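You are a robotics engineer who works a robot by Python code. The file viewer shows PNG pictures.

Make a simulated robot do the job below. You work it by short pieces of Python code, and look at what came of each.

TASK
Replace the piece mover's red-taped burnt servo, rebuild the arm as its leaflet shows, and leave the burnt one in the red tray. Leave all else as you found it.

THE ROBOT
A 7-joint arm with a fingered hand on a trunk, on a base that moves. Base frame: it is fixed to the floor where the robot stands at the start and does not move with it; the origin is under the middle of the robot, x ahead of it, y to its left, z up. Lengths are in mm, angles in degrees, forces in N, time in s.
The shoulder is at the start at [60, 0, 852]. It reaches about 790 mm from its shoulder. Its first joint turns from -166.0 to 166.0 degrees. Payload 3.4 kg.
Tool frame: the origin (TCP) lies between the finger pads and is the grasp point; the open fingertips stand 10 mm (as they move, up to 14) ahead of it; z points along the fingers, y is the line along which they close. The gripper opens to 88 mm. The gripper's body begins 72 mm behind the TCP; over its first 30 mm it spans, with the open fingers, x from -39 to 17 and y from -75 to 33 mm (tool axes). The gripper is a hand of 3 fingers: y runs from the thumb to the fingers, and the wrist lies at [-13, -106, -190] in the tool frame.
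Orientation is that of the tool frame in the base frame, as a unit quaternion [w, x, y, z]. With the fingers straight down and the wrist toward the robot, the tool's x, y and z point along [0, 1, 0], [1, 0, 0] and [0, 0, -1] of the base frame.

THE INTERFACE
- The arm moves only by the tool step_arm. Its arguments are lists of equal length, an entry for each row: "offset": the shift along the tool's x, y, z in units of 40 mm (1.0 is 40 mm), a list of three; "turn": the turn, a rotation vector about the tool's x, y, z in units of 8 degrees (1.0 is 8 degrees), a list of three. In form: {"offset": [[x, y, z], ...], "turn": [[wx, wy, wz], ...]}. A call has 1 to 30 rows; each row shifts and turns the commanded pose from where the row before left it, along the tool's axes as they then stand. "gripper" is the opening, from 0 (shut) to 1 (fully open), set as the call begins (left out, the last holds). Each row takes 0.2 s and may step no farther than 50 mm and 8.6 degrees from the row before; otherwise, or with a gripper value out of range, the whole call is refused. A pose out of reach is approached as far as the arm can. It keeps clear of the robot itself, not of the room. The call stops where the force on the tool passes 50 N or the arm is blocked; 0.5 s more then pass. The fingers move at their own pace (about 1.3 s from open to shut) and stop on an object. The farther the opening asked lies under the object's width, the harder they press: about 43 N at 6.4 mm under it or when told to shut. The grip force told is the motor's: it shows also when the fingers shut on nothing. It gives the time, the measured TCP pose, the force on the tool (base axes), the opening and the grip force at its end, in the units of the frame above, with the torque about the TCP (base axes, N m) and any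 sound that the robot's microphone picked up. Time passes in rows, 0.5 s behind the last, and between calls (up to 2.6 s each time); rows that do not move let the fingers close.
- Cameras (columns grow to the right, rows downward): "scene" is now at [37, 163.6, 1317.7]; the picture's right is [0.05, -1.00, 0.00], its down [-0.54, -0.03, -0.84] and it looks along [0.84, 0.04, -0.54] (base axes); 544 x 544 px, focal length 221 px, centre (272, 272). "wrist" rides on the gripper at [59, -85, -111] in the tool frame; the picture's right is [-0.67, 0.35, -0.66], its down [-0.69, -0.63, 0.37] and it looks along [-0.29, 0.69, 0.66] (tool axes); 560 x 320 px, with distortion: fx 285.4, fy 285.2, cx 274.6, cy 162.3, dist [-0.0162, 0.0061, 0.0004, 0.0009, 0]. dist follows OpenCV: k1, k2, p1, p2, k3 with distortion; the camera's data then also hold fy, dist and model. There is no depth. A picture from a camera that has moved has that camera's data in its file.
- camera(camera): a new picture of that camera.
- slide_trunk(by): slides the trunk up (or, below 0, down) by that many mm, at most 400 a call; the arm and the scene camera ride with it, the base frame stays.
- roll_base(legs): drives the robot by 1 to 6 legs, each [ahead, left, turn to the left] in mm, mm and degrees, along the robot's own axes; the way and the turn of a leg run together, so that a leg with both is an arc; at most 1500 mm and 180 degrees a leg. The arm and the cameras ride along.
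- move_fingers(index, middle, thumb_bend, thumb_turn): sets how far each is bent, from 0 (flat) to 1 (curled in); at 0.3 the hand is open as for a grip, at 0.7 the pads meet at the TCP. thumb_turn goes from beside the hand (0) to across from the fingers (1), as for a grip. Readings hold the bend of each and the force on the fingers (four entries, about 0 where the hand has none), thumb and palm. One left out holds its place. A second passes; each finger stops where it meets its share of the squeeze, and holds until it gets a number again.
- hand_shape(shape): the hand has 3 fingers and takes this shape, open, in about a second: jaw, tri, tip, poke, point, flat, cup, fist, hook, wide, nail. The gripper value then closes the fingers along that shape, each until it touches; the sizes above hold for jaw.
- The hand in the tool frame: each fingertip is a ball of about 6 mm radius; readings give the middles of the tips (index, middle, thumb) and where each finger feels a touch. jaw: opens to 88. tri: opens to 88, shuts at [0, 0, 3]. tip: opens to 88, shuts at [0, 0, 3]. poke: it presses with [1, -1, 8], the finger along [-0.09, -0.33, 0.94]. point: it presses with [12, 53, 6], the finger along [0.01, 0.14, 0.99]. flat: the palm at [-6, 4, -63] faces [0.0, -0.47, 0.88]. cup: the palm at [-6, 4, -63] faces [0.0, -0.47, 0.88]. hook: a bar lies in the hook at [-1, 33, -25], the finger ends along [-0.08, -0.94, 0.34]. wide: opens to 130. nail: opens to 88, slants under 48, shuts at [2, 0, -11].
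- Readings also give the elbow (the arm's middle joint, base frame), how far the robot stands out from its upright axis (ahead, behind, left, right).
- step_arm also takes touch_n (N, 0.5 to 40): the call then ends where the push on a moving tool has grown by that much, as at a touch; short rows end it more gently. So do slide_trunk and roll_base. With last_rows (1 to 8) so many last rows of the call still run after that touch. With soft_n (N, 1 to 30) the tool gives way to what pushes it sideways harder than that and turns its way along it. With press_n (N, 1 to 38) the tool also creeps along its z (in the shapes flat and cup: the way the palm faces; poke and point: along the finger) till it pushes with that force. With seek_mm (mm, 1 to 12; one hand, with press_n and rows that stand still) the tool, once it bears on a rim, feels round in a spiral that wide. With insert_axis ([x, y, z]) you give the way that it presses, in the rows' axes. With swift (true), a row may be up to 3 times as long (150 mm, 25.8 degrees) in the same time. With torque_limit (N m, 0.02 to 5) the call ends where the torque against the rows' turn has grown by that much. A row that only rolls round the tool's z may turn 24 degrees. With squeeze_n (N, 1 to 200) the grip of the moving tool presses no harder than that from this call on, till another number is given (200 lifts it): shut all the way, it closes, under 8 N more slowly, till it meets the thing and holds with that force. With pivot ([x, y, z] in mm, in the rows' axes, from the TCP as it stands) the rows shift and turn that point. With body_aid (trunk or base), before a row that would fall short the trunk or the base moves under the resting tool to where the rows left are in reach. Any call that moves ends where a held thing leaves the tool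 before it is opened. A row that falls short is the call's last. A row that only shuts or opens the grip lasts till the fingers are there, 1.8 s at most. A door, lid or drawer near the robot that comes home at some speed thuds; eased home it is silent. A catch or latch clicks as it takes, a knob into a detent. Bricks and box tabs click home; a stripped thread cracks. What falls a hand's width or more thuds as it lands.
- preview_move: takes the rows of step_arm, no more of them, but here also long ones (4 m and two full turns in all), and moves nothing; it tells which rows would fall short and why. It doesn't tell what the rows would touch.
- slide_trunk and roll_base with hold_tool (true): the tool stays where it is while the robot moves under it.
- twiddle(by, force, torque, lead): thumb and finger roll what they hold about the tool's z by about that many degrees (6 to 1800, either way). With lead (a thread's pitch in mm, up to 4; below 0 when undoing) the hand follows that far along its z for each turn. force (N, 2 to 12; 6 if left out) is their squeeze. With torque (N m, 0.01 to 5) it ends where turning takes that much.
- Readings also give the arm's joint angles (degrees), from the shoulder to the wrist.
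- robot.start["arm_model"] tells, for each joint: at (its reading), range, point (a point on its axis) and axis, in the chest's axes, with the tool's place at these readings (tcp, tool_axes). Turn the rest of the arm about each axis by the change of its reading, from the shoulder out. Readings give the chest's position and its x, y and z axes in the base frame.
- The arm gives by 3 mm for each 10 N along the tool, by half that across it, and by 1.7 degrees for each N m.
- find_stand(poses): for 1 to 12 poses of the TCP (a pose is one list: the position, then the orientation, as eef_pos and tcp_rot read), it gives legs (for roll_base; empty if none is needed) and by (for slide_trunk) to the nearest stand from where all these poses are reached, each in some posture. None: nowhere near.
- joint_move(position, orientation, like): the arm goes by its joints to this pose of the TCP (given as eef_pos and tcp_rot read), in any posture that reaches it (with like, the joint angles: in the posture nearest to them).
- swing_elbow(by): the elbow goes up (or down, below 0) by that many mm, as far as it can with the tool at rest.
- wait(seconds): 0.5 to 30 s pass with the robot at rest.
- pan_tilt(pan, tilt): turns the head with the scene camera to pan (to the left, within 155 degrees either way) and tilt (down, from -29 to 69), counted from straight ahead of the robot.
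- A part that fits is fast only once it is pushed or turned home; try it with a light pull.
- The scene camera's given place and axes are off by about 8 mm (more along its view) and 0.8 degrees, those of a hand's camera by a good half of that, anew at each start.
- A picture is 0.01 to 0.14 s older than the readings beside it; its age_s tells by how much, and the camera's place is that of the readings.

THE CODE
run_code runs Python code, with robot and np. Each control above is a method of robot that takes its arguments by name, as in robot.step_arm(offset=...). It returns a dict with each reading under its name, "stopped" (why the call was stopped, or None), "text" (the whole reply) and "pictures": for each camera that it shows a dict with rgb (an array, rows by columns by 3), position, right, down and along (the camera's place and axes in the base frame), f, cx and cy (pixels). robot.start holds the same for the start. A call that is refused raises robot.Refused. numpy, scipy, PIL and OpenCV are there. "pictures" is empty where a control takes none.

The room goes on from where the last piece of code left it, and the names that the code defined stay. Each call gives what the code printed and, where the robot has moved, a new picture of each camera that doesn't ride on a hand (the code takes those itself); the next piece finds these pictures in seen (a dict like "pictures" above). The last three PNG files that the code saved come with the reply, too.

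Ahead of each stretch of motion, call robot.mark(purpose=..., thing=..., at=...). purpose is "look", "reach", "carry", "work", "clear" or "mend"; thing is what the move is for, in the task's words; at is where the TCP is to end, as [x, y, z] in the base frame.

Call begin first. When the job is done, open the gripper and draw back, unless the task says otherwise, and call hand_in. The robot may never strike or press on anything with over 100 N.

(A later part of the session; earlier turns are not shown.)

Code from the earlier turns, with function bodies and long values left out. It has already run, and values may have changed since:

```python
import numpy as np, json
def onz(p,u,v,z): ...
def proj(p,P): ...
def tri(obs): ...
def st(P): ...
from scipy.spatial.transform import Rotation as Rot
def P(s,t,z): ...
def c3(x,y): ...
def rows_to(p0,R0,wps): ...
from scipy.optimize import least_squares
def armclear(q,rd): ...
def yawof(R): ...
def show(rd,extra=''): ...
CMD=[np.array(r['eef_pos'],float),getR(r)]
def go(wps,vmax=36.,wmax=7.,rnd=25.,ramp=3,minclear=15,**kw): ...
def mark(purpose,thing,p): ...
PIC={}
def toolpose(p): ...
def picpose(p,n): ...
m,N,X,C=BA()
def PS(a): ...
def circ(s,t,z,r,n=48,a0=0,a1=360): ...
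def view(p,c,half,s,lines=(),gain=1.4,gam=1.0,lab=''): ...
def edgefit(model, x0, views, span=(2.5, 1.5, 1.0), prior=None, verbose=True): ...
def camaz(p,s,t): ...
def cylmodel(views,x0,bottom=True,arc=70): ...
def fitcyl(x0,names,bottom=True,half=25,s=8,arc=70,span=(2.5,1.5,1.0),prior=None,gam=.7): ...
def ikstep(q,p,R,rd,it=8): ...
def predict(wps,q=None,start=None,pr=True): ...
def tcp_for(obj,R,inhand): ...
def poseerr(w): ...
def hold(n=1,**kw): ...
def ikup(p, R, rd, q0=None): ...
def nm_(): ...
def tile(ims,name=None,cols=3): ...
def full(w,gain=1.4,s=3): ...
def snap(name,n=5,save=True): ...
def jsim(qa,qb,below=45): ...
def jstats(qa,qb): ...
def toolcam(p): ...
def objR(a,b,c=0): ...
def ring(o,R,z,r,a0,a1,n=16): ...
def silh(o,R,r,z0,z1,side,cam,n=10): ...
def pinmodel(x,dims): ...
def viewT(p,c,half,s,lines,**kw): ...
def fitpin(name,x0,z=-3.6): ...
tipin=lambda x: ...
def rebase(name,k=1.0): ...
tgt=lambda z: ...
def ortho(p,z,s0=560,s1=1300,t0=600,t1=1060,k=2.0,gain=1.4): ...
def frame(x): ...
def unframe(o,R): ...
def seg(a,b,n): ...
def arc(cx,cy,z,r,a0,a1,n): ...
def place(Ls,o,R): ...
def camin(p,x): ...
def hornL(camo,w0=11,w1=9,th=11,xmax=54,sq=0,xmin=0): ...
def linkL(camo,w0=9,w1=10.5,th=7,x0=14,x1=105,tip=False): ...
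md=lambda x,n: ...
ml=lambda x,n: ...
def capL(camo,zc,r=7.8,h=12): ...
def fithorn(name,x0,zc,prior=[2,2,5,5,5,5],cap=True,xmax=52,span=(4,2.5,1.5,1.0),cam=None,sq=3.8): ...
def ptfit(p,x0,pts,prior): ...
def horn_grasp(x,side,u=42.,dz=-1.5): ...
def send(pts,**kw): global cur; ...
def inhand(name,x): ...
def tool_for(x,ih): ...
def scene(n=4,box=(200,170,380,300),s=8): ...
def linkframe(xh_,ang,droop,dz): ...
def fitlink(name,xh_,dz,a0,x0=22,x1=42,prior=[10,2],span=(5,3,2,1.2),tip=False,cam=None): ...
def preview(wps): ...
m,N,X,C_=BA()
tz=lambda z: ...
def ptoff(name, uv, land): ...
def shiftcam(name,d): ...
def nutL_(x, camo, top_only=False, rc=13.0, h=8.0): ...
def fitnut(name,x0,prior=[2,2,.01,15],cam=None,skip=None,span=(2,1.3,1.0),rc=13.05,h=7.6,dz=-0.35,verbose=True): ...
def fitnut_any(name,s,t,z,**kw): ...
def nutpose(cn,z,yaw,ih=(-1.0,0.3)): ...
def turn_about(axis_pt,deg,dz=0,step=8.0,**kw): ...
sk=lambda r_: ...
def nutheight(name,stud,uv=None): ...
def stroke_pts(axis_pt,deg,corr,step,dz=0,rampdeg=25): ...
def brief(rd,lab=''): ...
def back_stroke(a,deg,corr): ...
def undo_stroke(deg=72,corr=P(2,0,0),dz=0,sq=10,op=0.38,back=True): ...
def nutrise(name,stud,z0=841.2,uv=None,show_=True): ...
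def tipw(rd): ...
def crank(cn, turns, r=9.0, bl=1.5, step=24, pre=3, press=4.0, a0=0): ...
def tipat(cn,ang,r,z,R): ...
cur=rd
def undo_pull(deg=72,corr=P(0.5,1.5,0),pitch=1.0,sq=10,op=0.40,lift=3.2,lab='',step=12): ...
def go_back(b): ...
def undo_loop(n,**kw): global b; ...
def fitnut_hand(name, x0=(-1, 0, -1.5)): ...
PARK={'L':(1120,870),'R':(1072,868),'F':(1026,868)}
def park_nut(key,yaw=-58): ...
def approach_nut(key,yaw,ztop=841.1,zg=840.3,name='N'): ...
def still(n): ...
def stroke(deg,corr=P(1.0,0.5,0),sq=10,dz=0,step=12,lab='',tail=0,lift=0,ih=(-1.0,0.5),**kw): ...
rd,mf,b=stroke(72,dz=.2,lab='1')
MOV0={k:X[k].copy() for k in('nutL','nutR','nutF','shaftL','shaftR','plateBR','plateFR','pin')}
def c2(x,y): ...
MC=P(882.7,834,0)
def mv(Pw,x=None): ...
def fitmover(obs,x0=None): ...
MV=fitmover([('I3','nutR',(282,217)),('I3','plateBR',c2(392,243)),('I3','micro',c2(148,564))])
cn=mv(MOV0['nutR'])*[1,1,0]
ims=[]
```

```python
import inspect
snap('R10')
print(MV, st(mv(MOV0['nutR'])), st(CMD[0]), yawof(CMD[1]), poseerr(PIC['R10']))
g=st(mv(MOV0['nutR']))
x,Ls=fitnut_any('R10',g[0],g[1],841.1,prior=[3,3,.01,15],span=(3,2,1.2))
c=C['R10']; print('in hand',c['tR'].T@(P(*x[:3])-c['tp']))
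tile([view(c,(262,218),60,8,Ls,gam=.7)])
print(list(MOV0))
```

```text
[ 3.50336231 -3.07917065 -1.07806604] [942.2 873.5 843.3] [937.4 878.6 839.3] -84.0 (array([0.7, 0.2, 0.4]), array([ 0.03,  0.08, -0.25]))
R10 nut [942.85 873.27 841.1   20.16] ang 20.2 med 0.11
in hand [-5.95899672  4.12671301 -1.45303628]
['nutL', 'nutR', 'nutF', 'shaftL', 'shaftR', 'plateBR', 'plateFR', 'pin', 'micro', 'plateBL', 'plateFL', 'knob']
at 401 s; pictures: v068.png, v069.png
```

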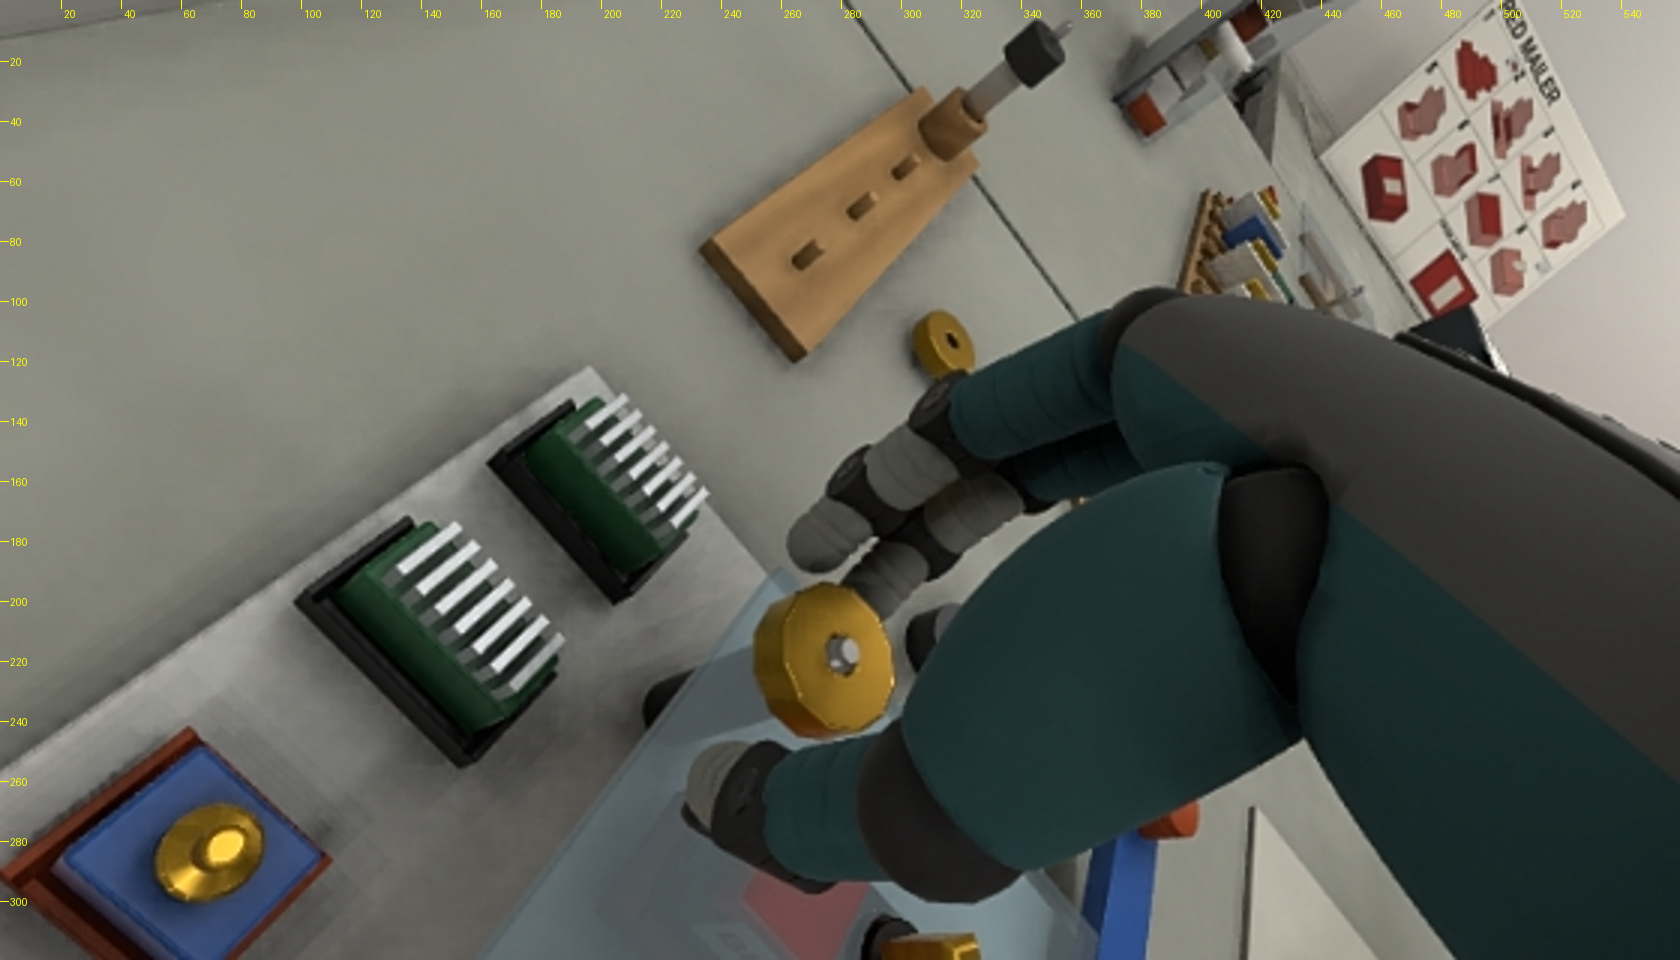

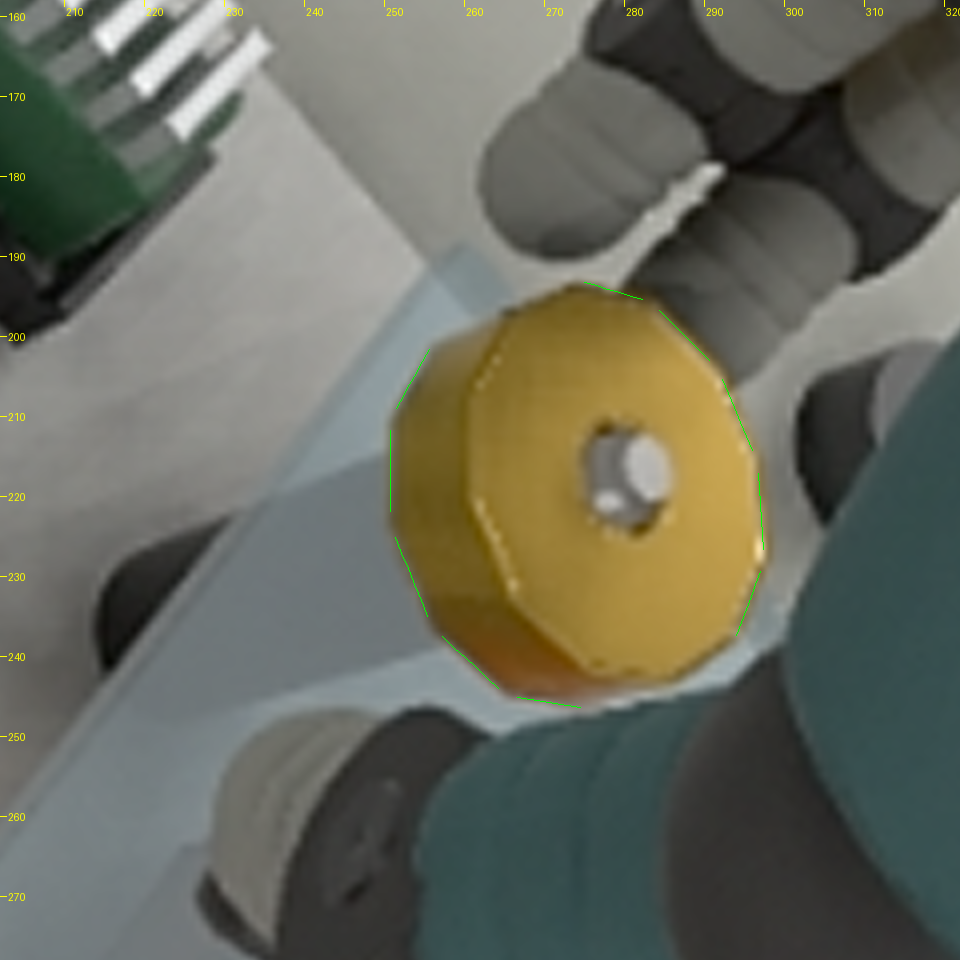

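```python
tgt=CMD[0]+CMD[1]@np.array([-5.6,3.7,0])
mark('mend','the right brass nut (centre the hand again after the mover slid)',tgt)
rd=go([(tgt,CMD[1])],vmax=4,ramp=1); brief(rd)
snap('R11',save=False)
x,Ls=fitnut_any('R11',942.8,873.3,841.1,prior=[3,3,.01,15],span=(3,2,1.2))
c=C['R11']; print('in hand',c['tR'].T@(P(*x[:3])-c['tp']),poseerr(PIC['R11']))
tile([view(c,(262,218),60,8,Ls,gam=.7)])
```

```text
t=402.0 None [941.5 873.7 839.2] yaw -84 F [0.  0.8 1.3] Tz -0.01 w 35.3 tips [[5.0, 23.0, 3.0], [-9.0, 23.0, 3.0], [-0.0, -25.0, 3.0]] q [1.0, 64.0, 18.0, 68.0, 120.0, -67.0, -55.0]
R11 nut [942.39 873.32 841.1   19.47] ang 19.5 med 0.18
in hand [-0.31355151  0.29551385 -1.10792987] (array([0.3, 0.2, 0.7]), array([ 0.13,  0.16, -0.19]))
at 402 s; pictures: scene, v070.png
```

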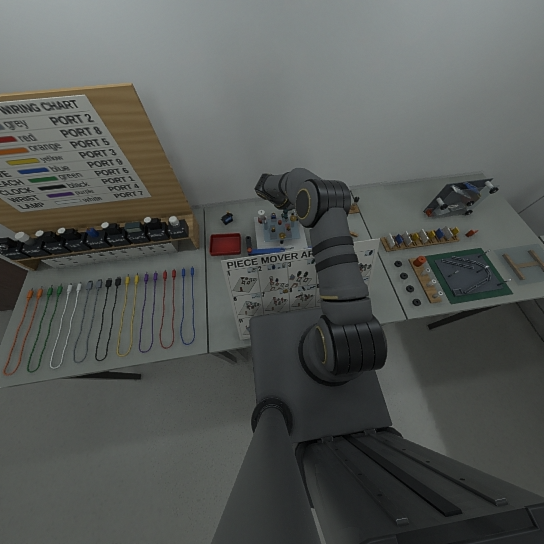

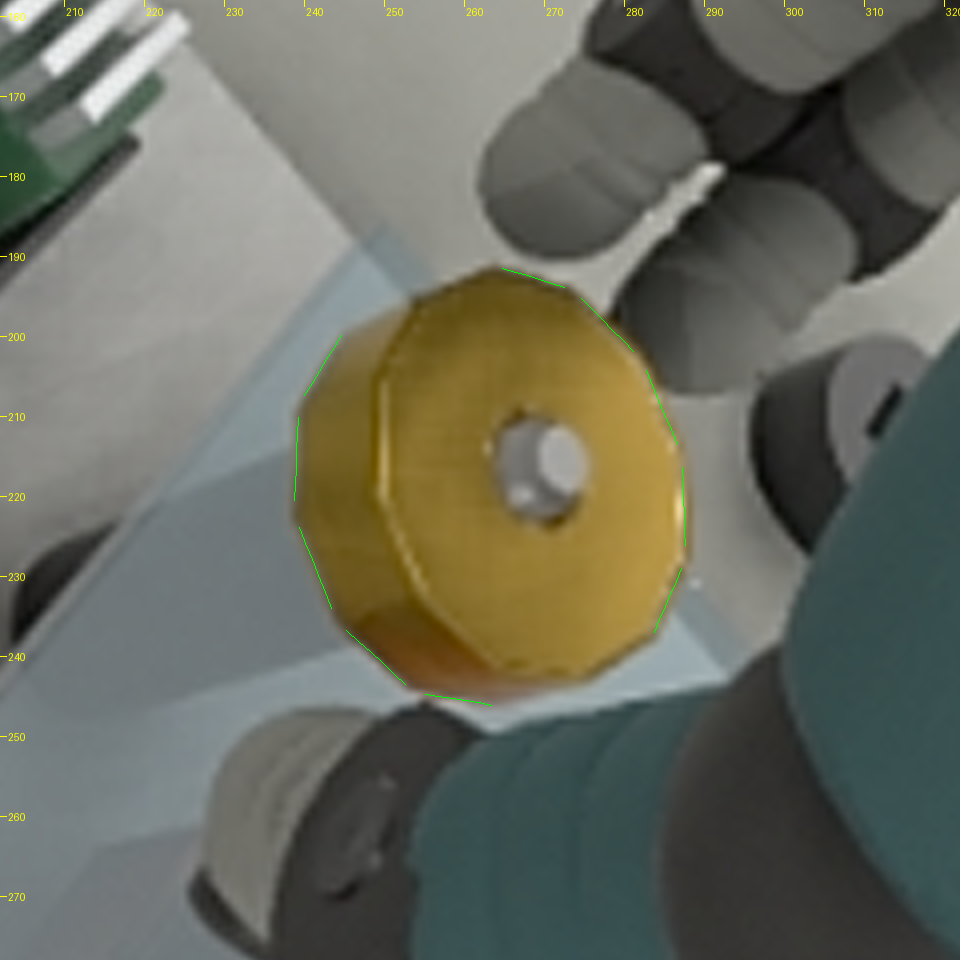

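```python
mark('work','the right brass nut (unscrew)',CMD[0])
rd,mf,b=stroke(72,corr=P(0.5,0.3,0),sq=10,dz=0.2,ih=(-0.3,0.3),tail=2,lab='R s3')
brief(rd); print(rd['finger forces'],rd['torque'])
snap('R12',save=False)
x,Ls=fitnut_any('R12',942.4,873.3,841.2,prior=[3,3,.01,15],span=(3,2,1.2),skip=sk)
c=C['R12']; print('in hand',c['tR'].T@(P(*x[:3])-c['tp']),poseerr(PIC['R12']))
tile([view(c,(262,218),60,8,Ls,gam=.7)])
```

```text
R s3 t=405  [942.8 873.9 840.6] F [-1.   1.5  4.6] Tz -0.07 tips x [  6. -10.   2.] J6 -12.8 J3 12.9
 t=405.3 None [942.8 873.9 840.6] yaw -12 F [-2.1  2.1  5.2] Tz -0.07 w 8.1 tips [[6.0, 11.0, 4.0], [-10.0, 9.0, 4.0], [2.0, -16.0, 3.0]] q [12.0, 48.0, 13.0, 99.0, 77.0, -13.0, -75.0]
[9.2, 6.7, 0.0, 0.0, 13.2, 0.0] [0.04, -0.02, -0.07]
R12 nut [942.25 873.47 841.2   16.22] ang 16.2 med 0.13
in hand [ 0.17213326 -0.84162869 -0.34885233] (array([0.4, 1. , 1.3]), array([ 0.08,  0.33, -0.21]))
at 405 s; pictures: scene, v071.png
```

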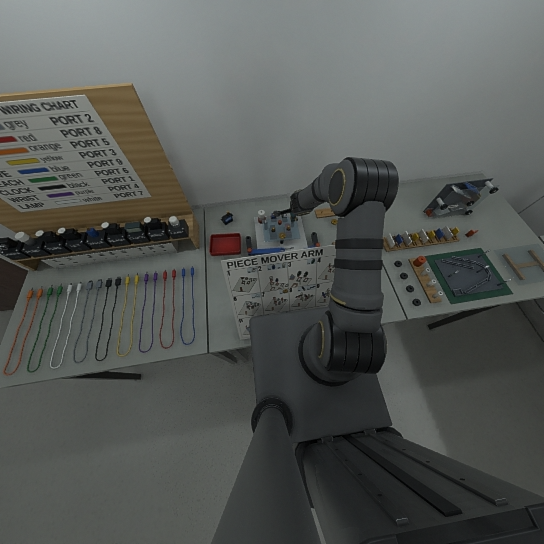

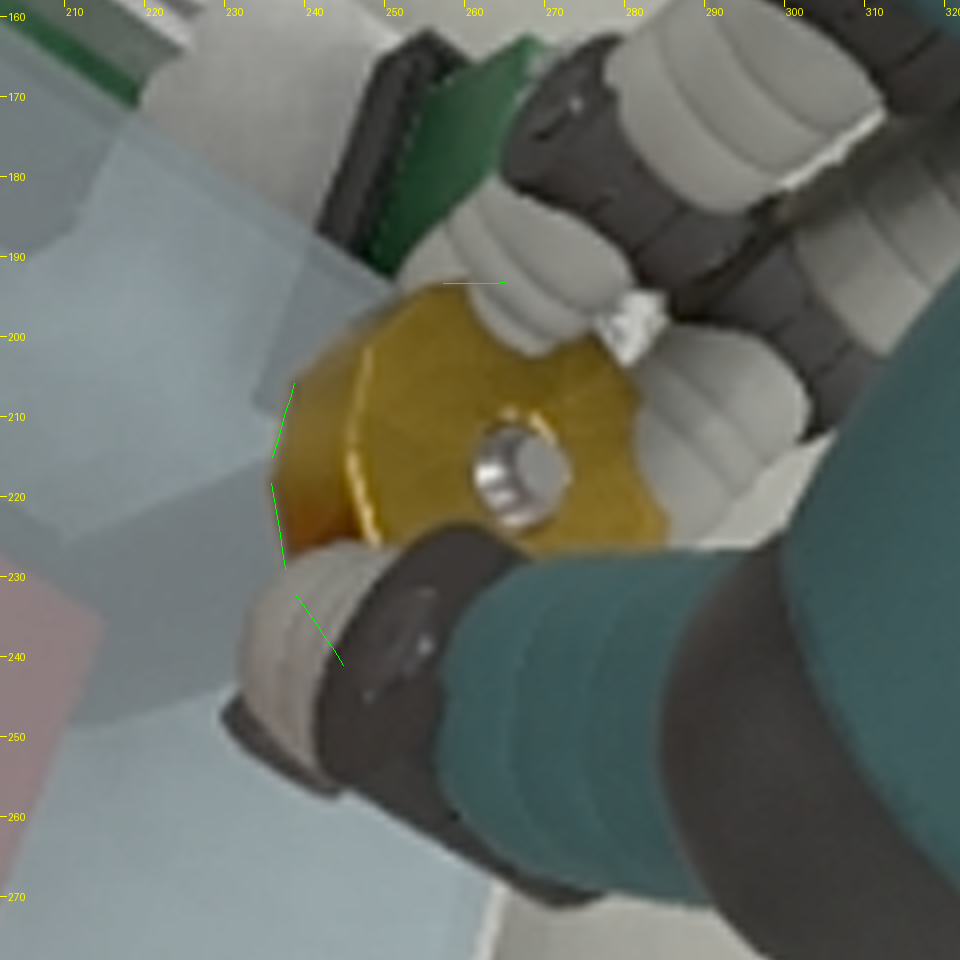

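```python
def run_strokes(n,deg=72,corr=P(0.5,0.3,0),sq=10,dz=0.19,ih=(-0.3,0.3),lab='',fmax=5.5):
    global b
    ks=[]
    for i in range(n):
        go_back(b)
        rd,mf,b=stroke(deg,corr=corr,sq=sq,dz=dz,ih=ih,lab=lab+str(i))
        snap('H%d'%i,n=1,save=False); ks.append('H%d'%i)
        if rd['stopped'] or np.hypot(*mf[:2])>fmax or abs(rd['fingertips'][2][0])>6: print('halt'); break
    tile([viewT(PIC[k],(262,218),35,5.5,[],gam=.7) for k in ks[-8:]],cols=4)
run_strokes(4,lab='R')
```

```text
R0 t=413  [943.1 873.7 840.6] F [-2.1  1.8  4.7] Tz -0.01 tips x [ 5. -8. -0.] J6 -12.5 J3 12.4
R1 t=420  [941.7 872.8 840. ] F [-0.3  4.3  4.6] Tz -0.03 tips x [  7. -10.  -0.] J6 -12.3 J3 11.7
R2 t=428  [943.  872.8 840.5] F [-1.1  0.9  4.8] Tz -0.01 tips x [ 6. -9.  0.] J6 -11.4 J3 9.6
R3 t=435  [942.2 871.5 840.5] F [-0.2  1.5  3.3] Tz -0.03 tips x [  6. -10.   2.] J6 -10.7 J3 8.5
at 435 s; pictures: scene, v072.png
```

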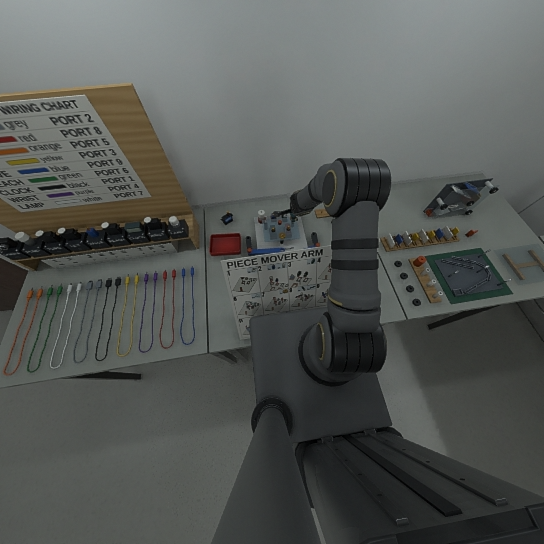

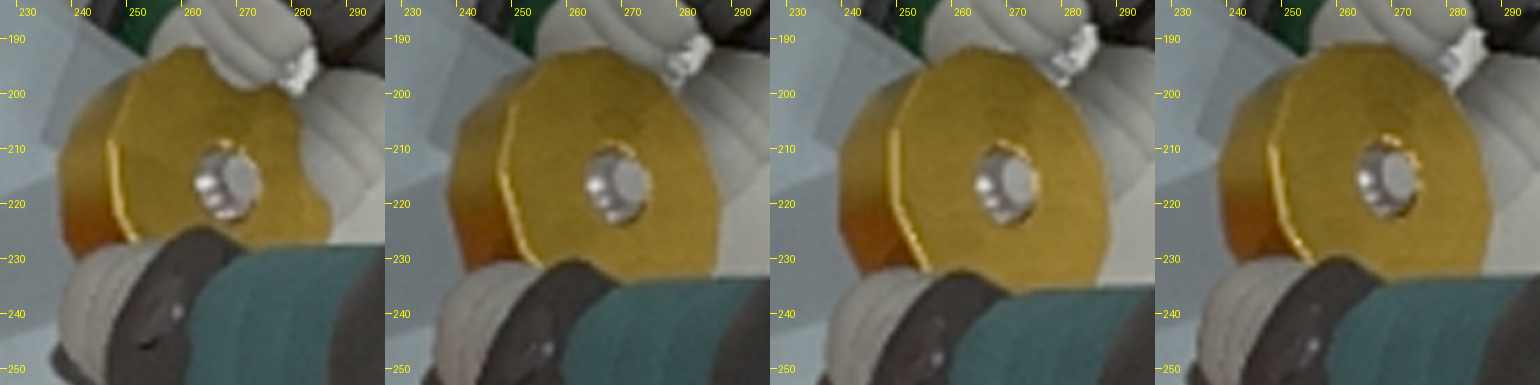

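```python
cn=P(942.4,873.0,0)
for y in(-96,-102,-108):
    q=predict([nutpose(cn,840.5,y)])
    o,t_=rows_to(CMD[0],CMD[1],[nutpose(cn,840.5,y)])
    print(y,robot.preview_move(offset=o,turn=t_)['text'][:300])
print(st(CMD[0]),yawof(CMD[1]),st(b[0]),b[1:], cur['joint angles'])
```

```text
pred q [ -3.  69.  14.  57. 129. -75. -52.] elbow [ 903.1  605.8 1178.7] end {'up': 104, 'el': 73, 'fore': 106, 'hand': 221} worst {'up': 104, 'el': 73, 'fore': 90, 'hand': 116} err 0.0
-96 every row is in reach
fingertips at the last pose, as now bent (base frame): [[1299.0, -50.0, 835.0], [1285.0, -59.0, 836.0], [1275.0, -29.0, 837.0]]
pred q [ -3.  72.  14.  51. 132. -79. -51.] elbow [ 900.9  608.9 1164.4] end {'up': 93, 'el': 59, 'fore': 99, 'hand': 232} worst {'up': 93, 'el': 59, 'fore': 90, 'hand': 116} err 0.0
-102 every row is in reach
fingertips at the last pose, as now bent (base frame): [[1298.0, -52.0, 835.0], [1284.0, -59.0, 836.0], [1276.0, -28.0, 837.0]]
pred q [ -4.  75.  14.  44. 134. -84. -49.] elbow [ 898.5  611.4 1147.5] end {'up': 80, 'el': 43, 'fore': 89, 'hand': 243} worst {'up': 80, 'el': 43, 'fore': 89, 'hand': 116} err 0.0
-108 every row is in reach
fingertips at the last pose, as now bent (base frame): [[1297.0, -53.0, 835.0], [1282.0, -59.0, 836.0], [1278.0, -27.0, 837.0]]
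[942.2 873.2 840.3] -11.999999999999984 [942.5 873.5 840.3] (-72, array([-0.56641815,  0.13845751,  0.        ]), 0.4) [8.2, 47.1, 8.5, 98.9, 76.3, -10.7, -72.7]
at 435 s; pictures: scene
```

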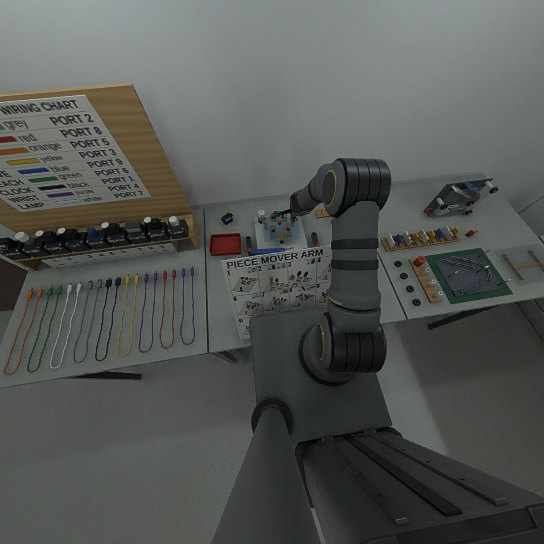

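```python
b=(b[0],-84,b[2],b[3])
def run_strokes(n,deg=72,corr=P(0.5,0.3,0),sq=10,dz=0.19,ih=(-0.3,0.3),lab='',fmax=5.5):
    global b
    ks=[]
    for i in range(n):
        rd=go_back(b); cl=armclear(rd['joint angles'],rd)
        if min(cl.values())<25: print('clear',cl); b=None; break
        rd,mf,b=stroke(deg,corr=corr,sq=sq,dz=dz,ih=ih,lab=lab+str(i)+' cl%d'%min(cl.values()))
        snap('H%d'%i,n=1,save=False); ks.append('H%d'%i)
        if rd['stopped'] or np.hypot(*mf[:2])>fmax or abs(rd['fingertips'][2][0])>6: print('halt'); break
    tile([viewT(PIC[k],(262,218),35,5.5,[],gam=.7) for k in ks[-8:]],cols=4)
run_strokes(6,deg=76,dz=0.21,lab='R')
```

```text
R0 cl74 t=442  [941.6 872.5 839.2] F [-1.2  3.8  3.2] Tz 0.0 tips x [ 5. -9.  1.] J6 -16.3 J3 8.5
R1 cl73 t=450  [942.  872.4 839.6] F [-1.5  3.   3.8] Tz -0.05 tips x [  6. -10.   1.] J6 -16.1 J3 8.2
R2 cl74 t=456  [942.7 872.7 839.6] F [-2.4  4.4  4.4] Tz -0.04 tips x [ 5. -9.  1.] J6 -16.3 J3 8.0
R3 cl74 t=464  [942.8 872.3 839.4] F [-1.3  1.2  6.9] Tz 0.01 tips x [ 5. -9.  1.] J6 -16.0 J3 7.7
R4 cl75 t=470  [943.8 872.6 839.4] F [-0.8  4.8  4.6] Tz -0.01 tips x [ 6. -9.  1.] J6 -15.6 J3 7.2
R5 cl75 t=477  [942.4 872.1 840.9] F [-1.8  4.7  3.5] Tz -0.04 tips x [ 5. -9.  0.] J6 -15.4 J3 6.8
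at 477 s; pictures: scene, v073.png
```

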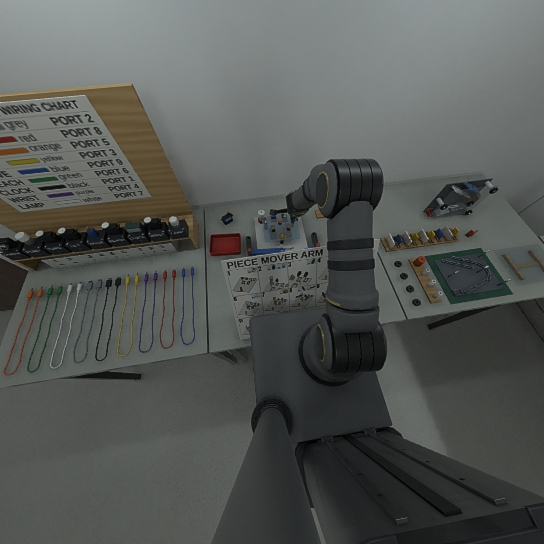

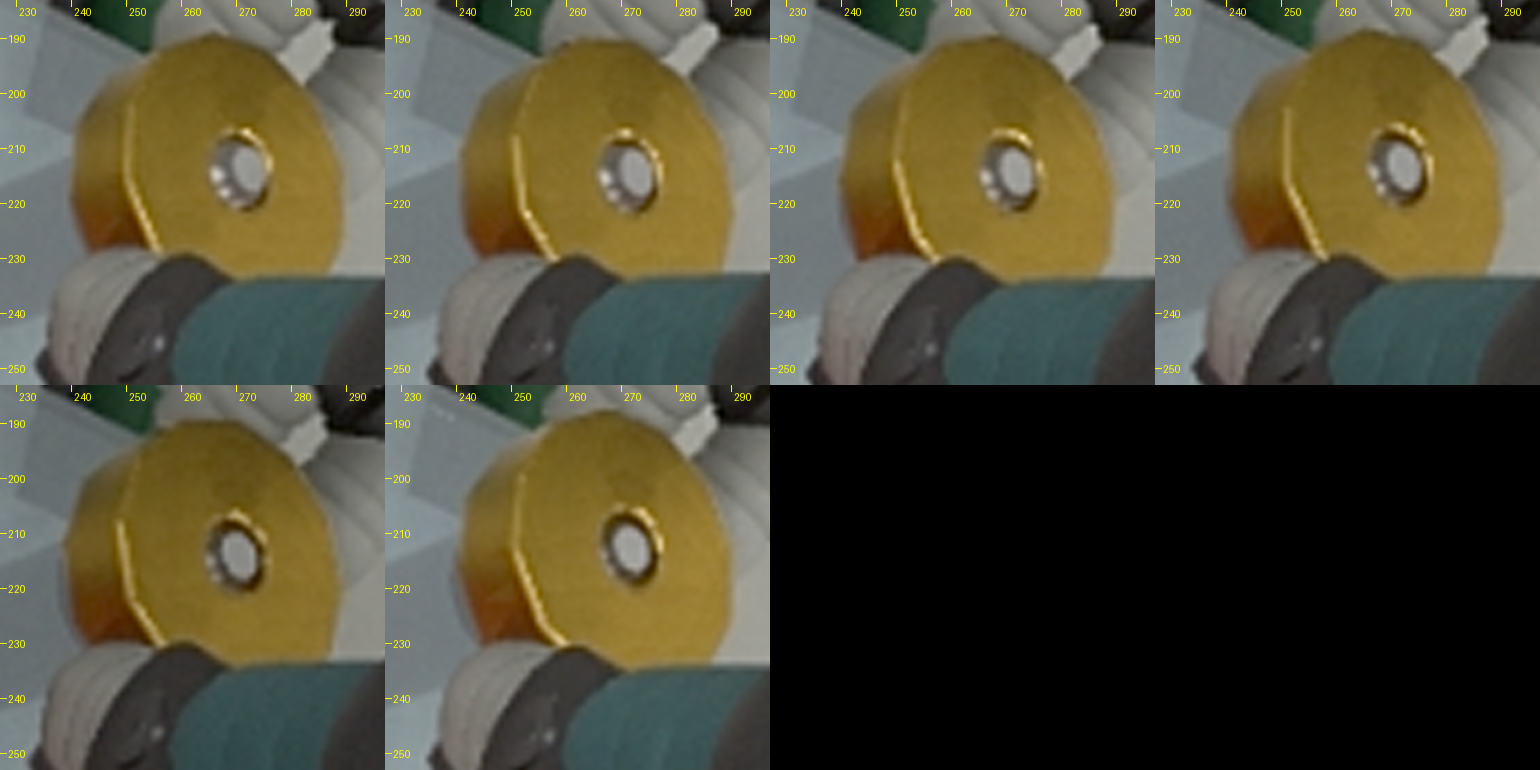

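```python
b=(b[0],b[1],b[2]+P(-0.2,0.6,0.8),b[3])
run_strokes(6,deg=76,dz=0.21,lab='R')
```

```text
R0 cl74 t=484  [941.8 873.7 840.6] F [-1.9  6.3  2.9] Tz -0.03 tips x [  5. -10.  -1.] J6 -15.6 J3 6.8
halt
at 484 s; pictures: scene, v074.png
```

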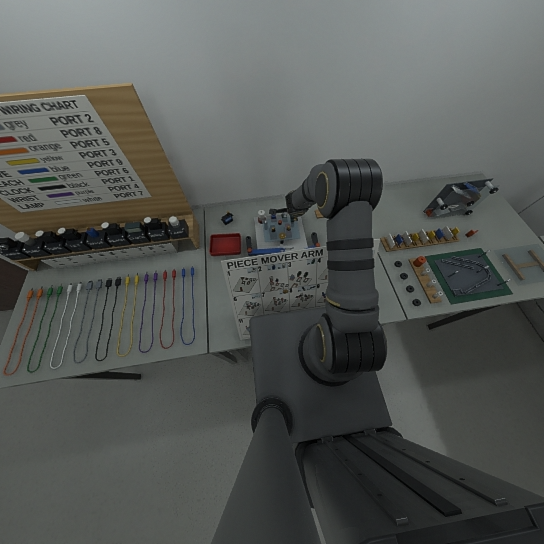

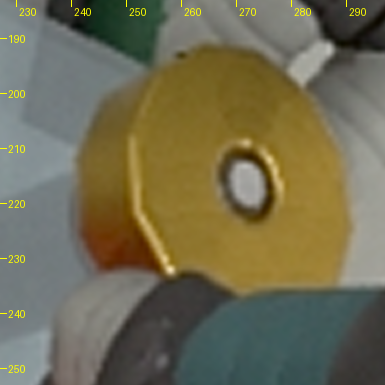

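```python
b=(b[0],b[1],b[2]+P(0.2,-0.4,0),b[3])
run_strokes(5,deg=76,dz=0.21,lab='R',corr=P(0.1,1.4,0))
```

```text
R0 cl75 t=491  [942.3 872.7 838.8] F [-1.1  1.2  2.5] Tz -0.02 tips x [ 5. -9.  1.] J6 -15.2 J3 6.2
R1 cl76 t=498  [943.5 873.7 839.6] F [1.6 3.  3.6] Tz -0.05 tips x [ 5. -9. -2.] J6 -15.2 J3 6.4
R2 cl76 t=505  [942.6 871.5 839.9] F [2.6 5.1 2.5] Tz -0.03 tips x [  4. -10.  -0.] J6 -15.2 J3 6.0
halt
at 505 s; pictures: scene, v075.png
```

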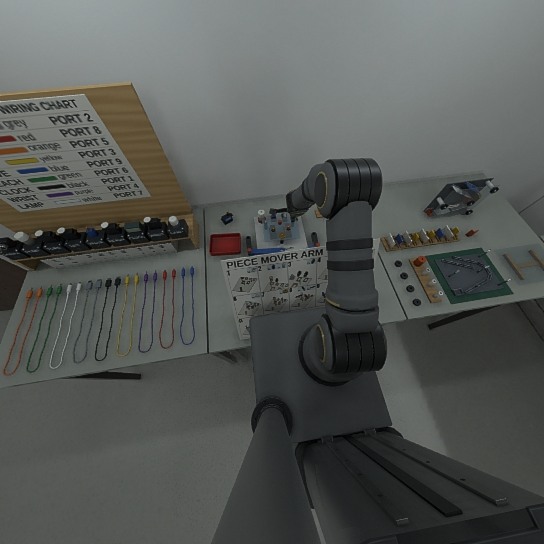

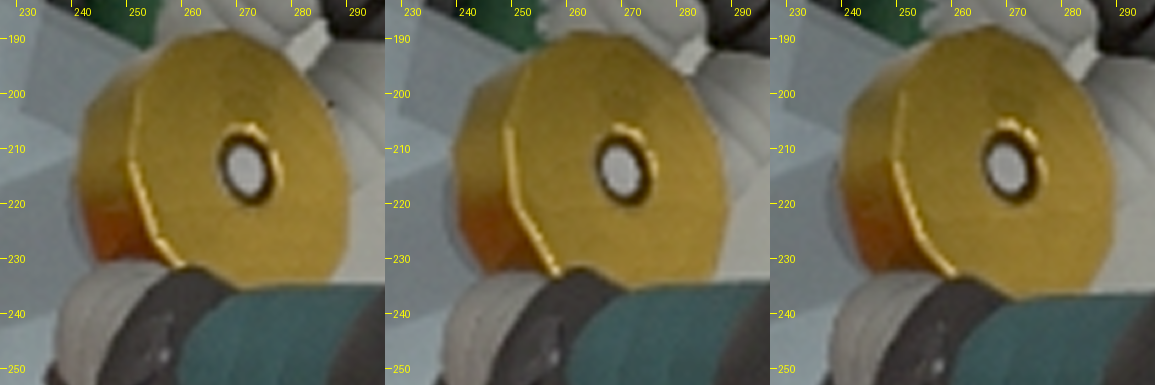

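```python
snap('R13',save=False)
print(st(CMD[0]),poseerr(PIC['R13']),st(C['R13']['tp']))
ih,im=fitnut_hand('R13',x0=(0,0,-3.5)); print(ih)
full(PIC['R13']); tile([im])
```

```text
[941.8 874.6 843.2] (array([ 1.5, -2.2, -3.3]), array([-0.32,  0.18,  0.05])) [943.3 872.4 839.9]
R13 nut [942.43 873.24 843.4   18.02] ang 18.0 med 0.15
hole [943.  873.6]
[ 0.85557009  0.73266102 -3.51550617]
at 505 s; pictures: v076.png, v077.png
```

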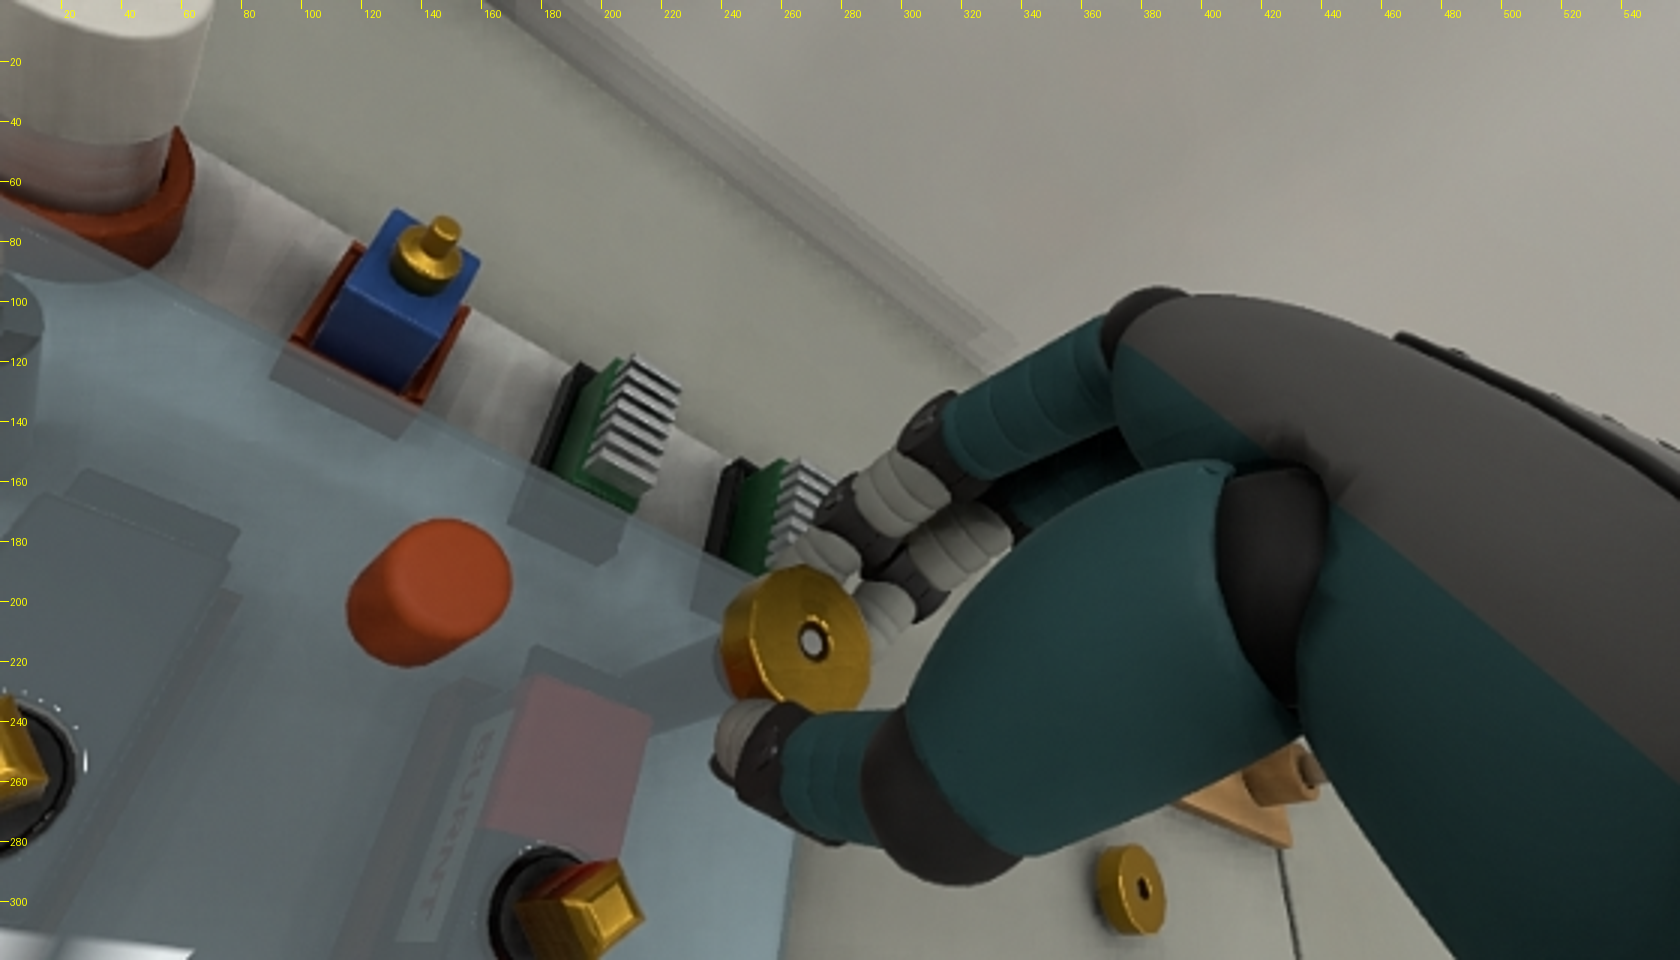

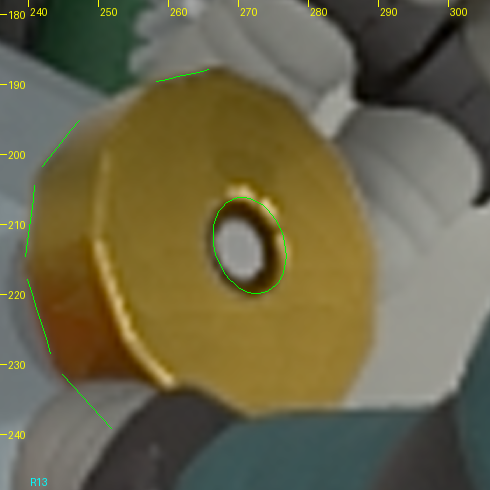

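```python
b=(b[0],b[1],b[2]+P(0,0.3,2.0),b[3])
run_strokes(3,deg=76,dz=0.3,lab='R',corr=P(0.3,1.5,0),fmax=6.5)
print(st(CMD[0]))
```

```text
R0 cl76 t=513  [943.3 873.9 841.1] F [2.8 5.1 1.1] Tz -0.05 tips x [ 5. -9.  0.] J6 -15.3 J3 6.3
R1 cl76 t=521  [945.  873.2 841.9] F [3.1 3.2 1.1] Tz -0.04 tips x [ 6. -9.  0.] J6 -15.3 J3 6.8
R2 cl76 t=528  [944.8 873.6 841.9] F [3.4 4.5 0.4] Tz -0.08 tips x [  4. -10.   1.] J6 -15.2 J3 6.5
[942.  875.  846.1]
at 528 s; pictures: scene, v078.png
```

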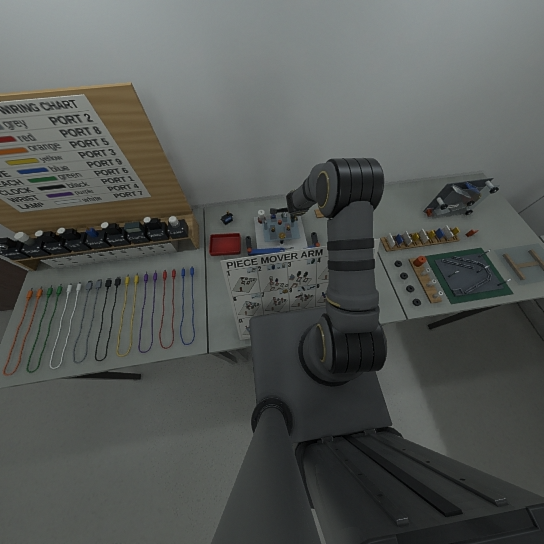

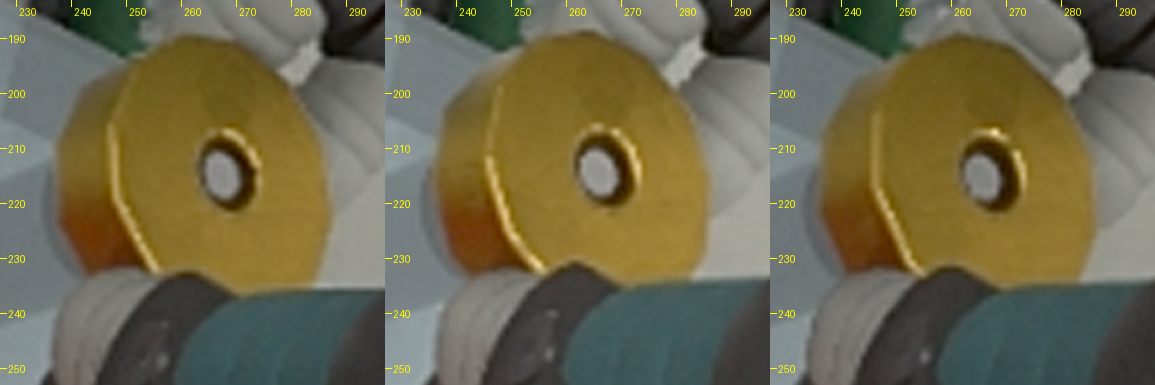

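```python
b=(b[0],b[1],b[2]+P(-1.6,0.0,0.5),b[3])
undo_loop(4,deg=76,corr=P(0.0,1.6,0),pitch=1.3)
print(st(CMD[0]),cur['joint angles'])
```

```text
stroke 0 t=535 [943.2 871.5 844.5] F [ 7.   3.8 -4. ] Tz -0.02 grip [9.0, 5.2] 7.5
stroke 1 t=542 [942.6 871.5 844.5] F [ 4.   1.4 -1.3] Tz -0.01 grip [6.6, 4.2] 8.4
free? None
[939.5 874.4 850.3] [4.7, 45.9, 6.6, 99.3, 86.3, -15.2, -73.6]
at 542 s; pictures: scene, v079.png
```

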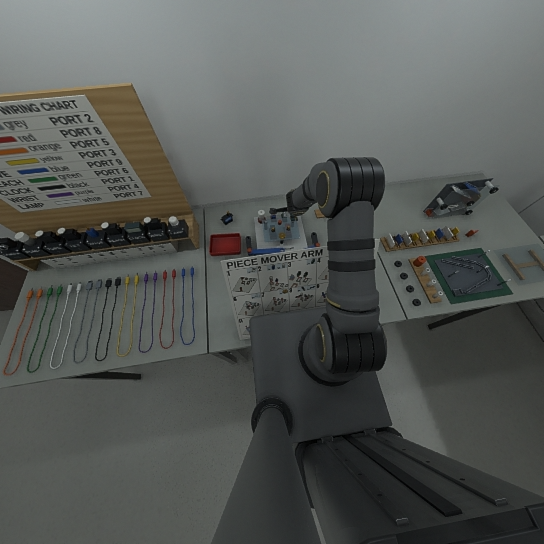

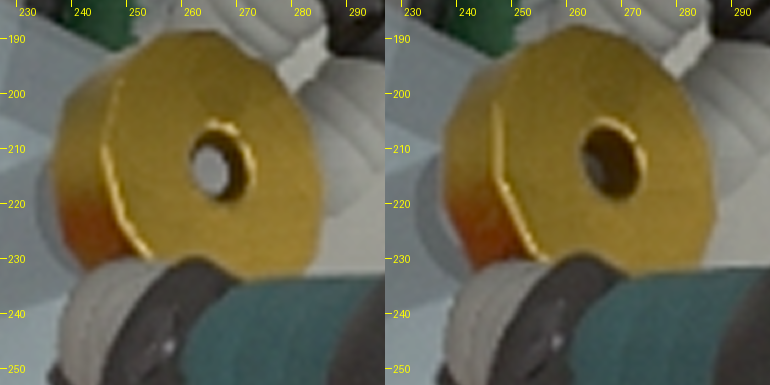

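```python
snap('R14',save=False); print(poseerr(PIC['R14']))
rebase('R14',1.0); CMD[0]=CMD[0]+P(-0.8,-0.3,0.3)
print(st(CMD[0]),PARK)
cn=P(*PARK['R'],0)
mark('carry','the right brass nut, to the table',cn+[0,0,788])
wps=[(CMD[0]+P(0.8,0.3,22),CMD[1]),nutpose(cn,875,-58),nutpose(cn,803,-58)]
predict(wps)
rd=go(wps,vmax=30,rnd=14); show(rd)
snap('PRa',save=True); print(poseerr(PIC['PRa']))
ih,im=fitnut_hand('PRa',x0=(0,0,-2.5)); print(ih); tile([im])
```

```text
(array([ 3.4, -2.9, -5.1]), array([-0.14,  0.18,  0.38]))
[942.1 871.3 845.5] {'L': (1120, 870), 'R': (1072, 868), 'F': (1026, 868)}
pred q [ 10.  58.   2.  85. 107. -30. -69.] elbow [ 962.4  589.4 1220.6] end {'up': 137, 'el': 115, 'fore': 91, 'hand': 156} worst {'up': 137, 'el': 115, 'fore': 91, 'hand': 116} err 0.0
 t=545.3 stop= None tcp [1071.9  866.5  802.5] yaw -58.5 zax [ 0.002 -0.   ] F [0.2 0.1 0.1] Tq [-0.02  0.04  0.  ] w 17.7 grip 9.9 ff [6.2, 2.8, 0.0, 0.0, 8.9, 0.0]
   q [9.7, 58.7, 2.6, 84.4, 107.5, -30.9, -68.4] elbow [ 960.3  585.8 1221.6] clear {'up': 138, 'el': 115, 'fore': 91, 'hand': 155} trunk 3.0 {'touch': [[4.9, 13.1, 3.3], [-6.9, 10.4, 2.6], [0.8, -11.9, 2.6]]}
(array([ 0.3, -1.7, -0.5]), array([-0.08, -0.03, -0.38]))
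PRa nut [1070.83  869.51  805.     17.84] ang 17.8 med 0.11
hole [1070.4  869.7]
[ 2.62472405  0.6094961  -2.48418518]
at 545 s; pictures: scene, v080.png, v081.png
```

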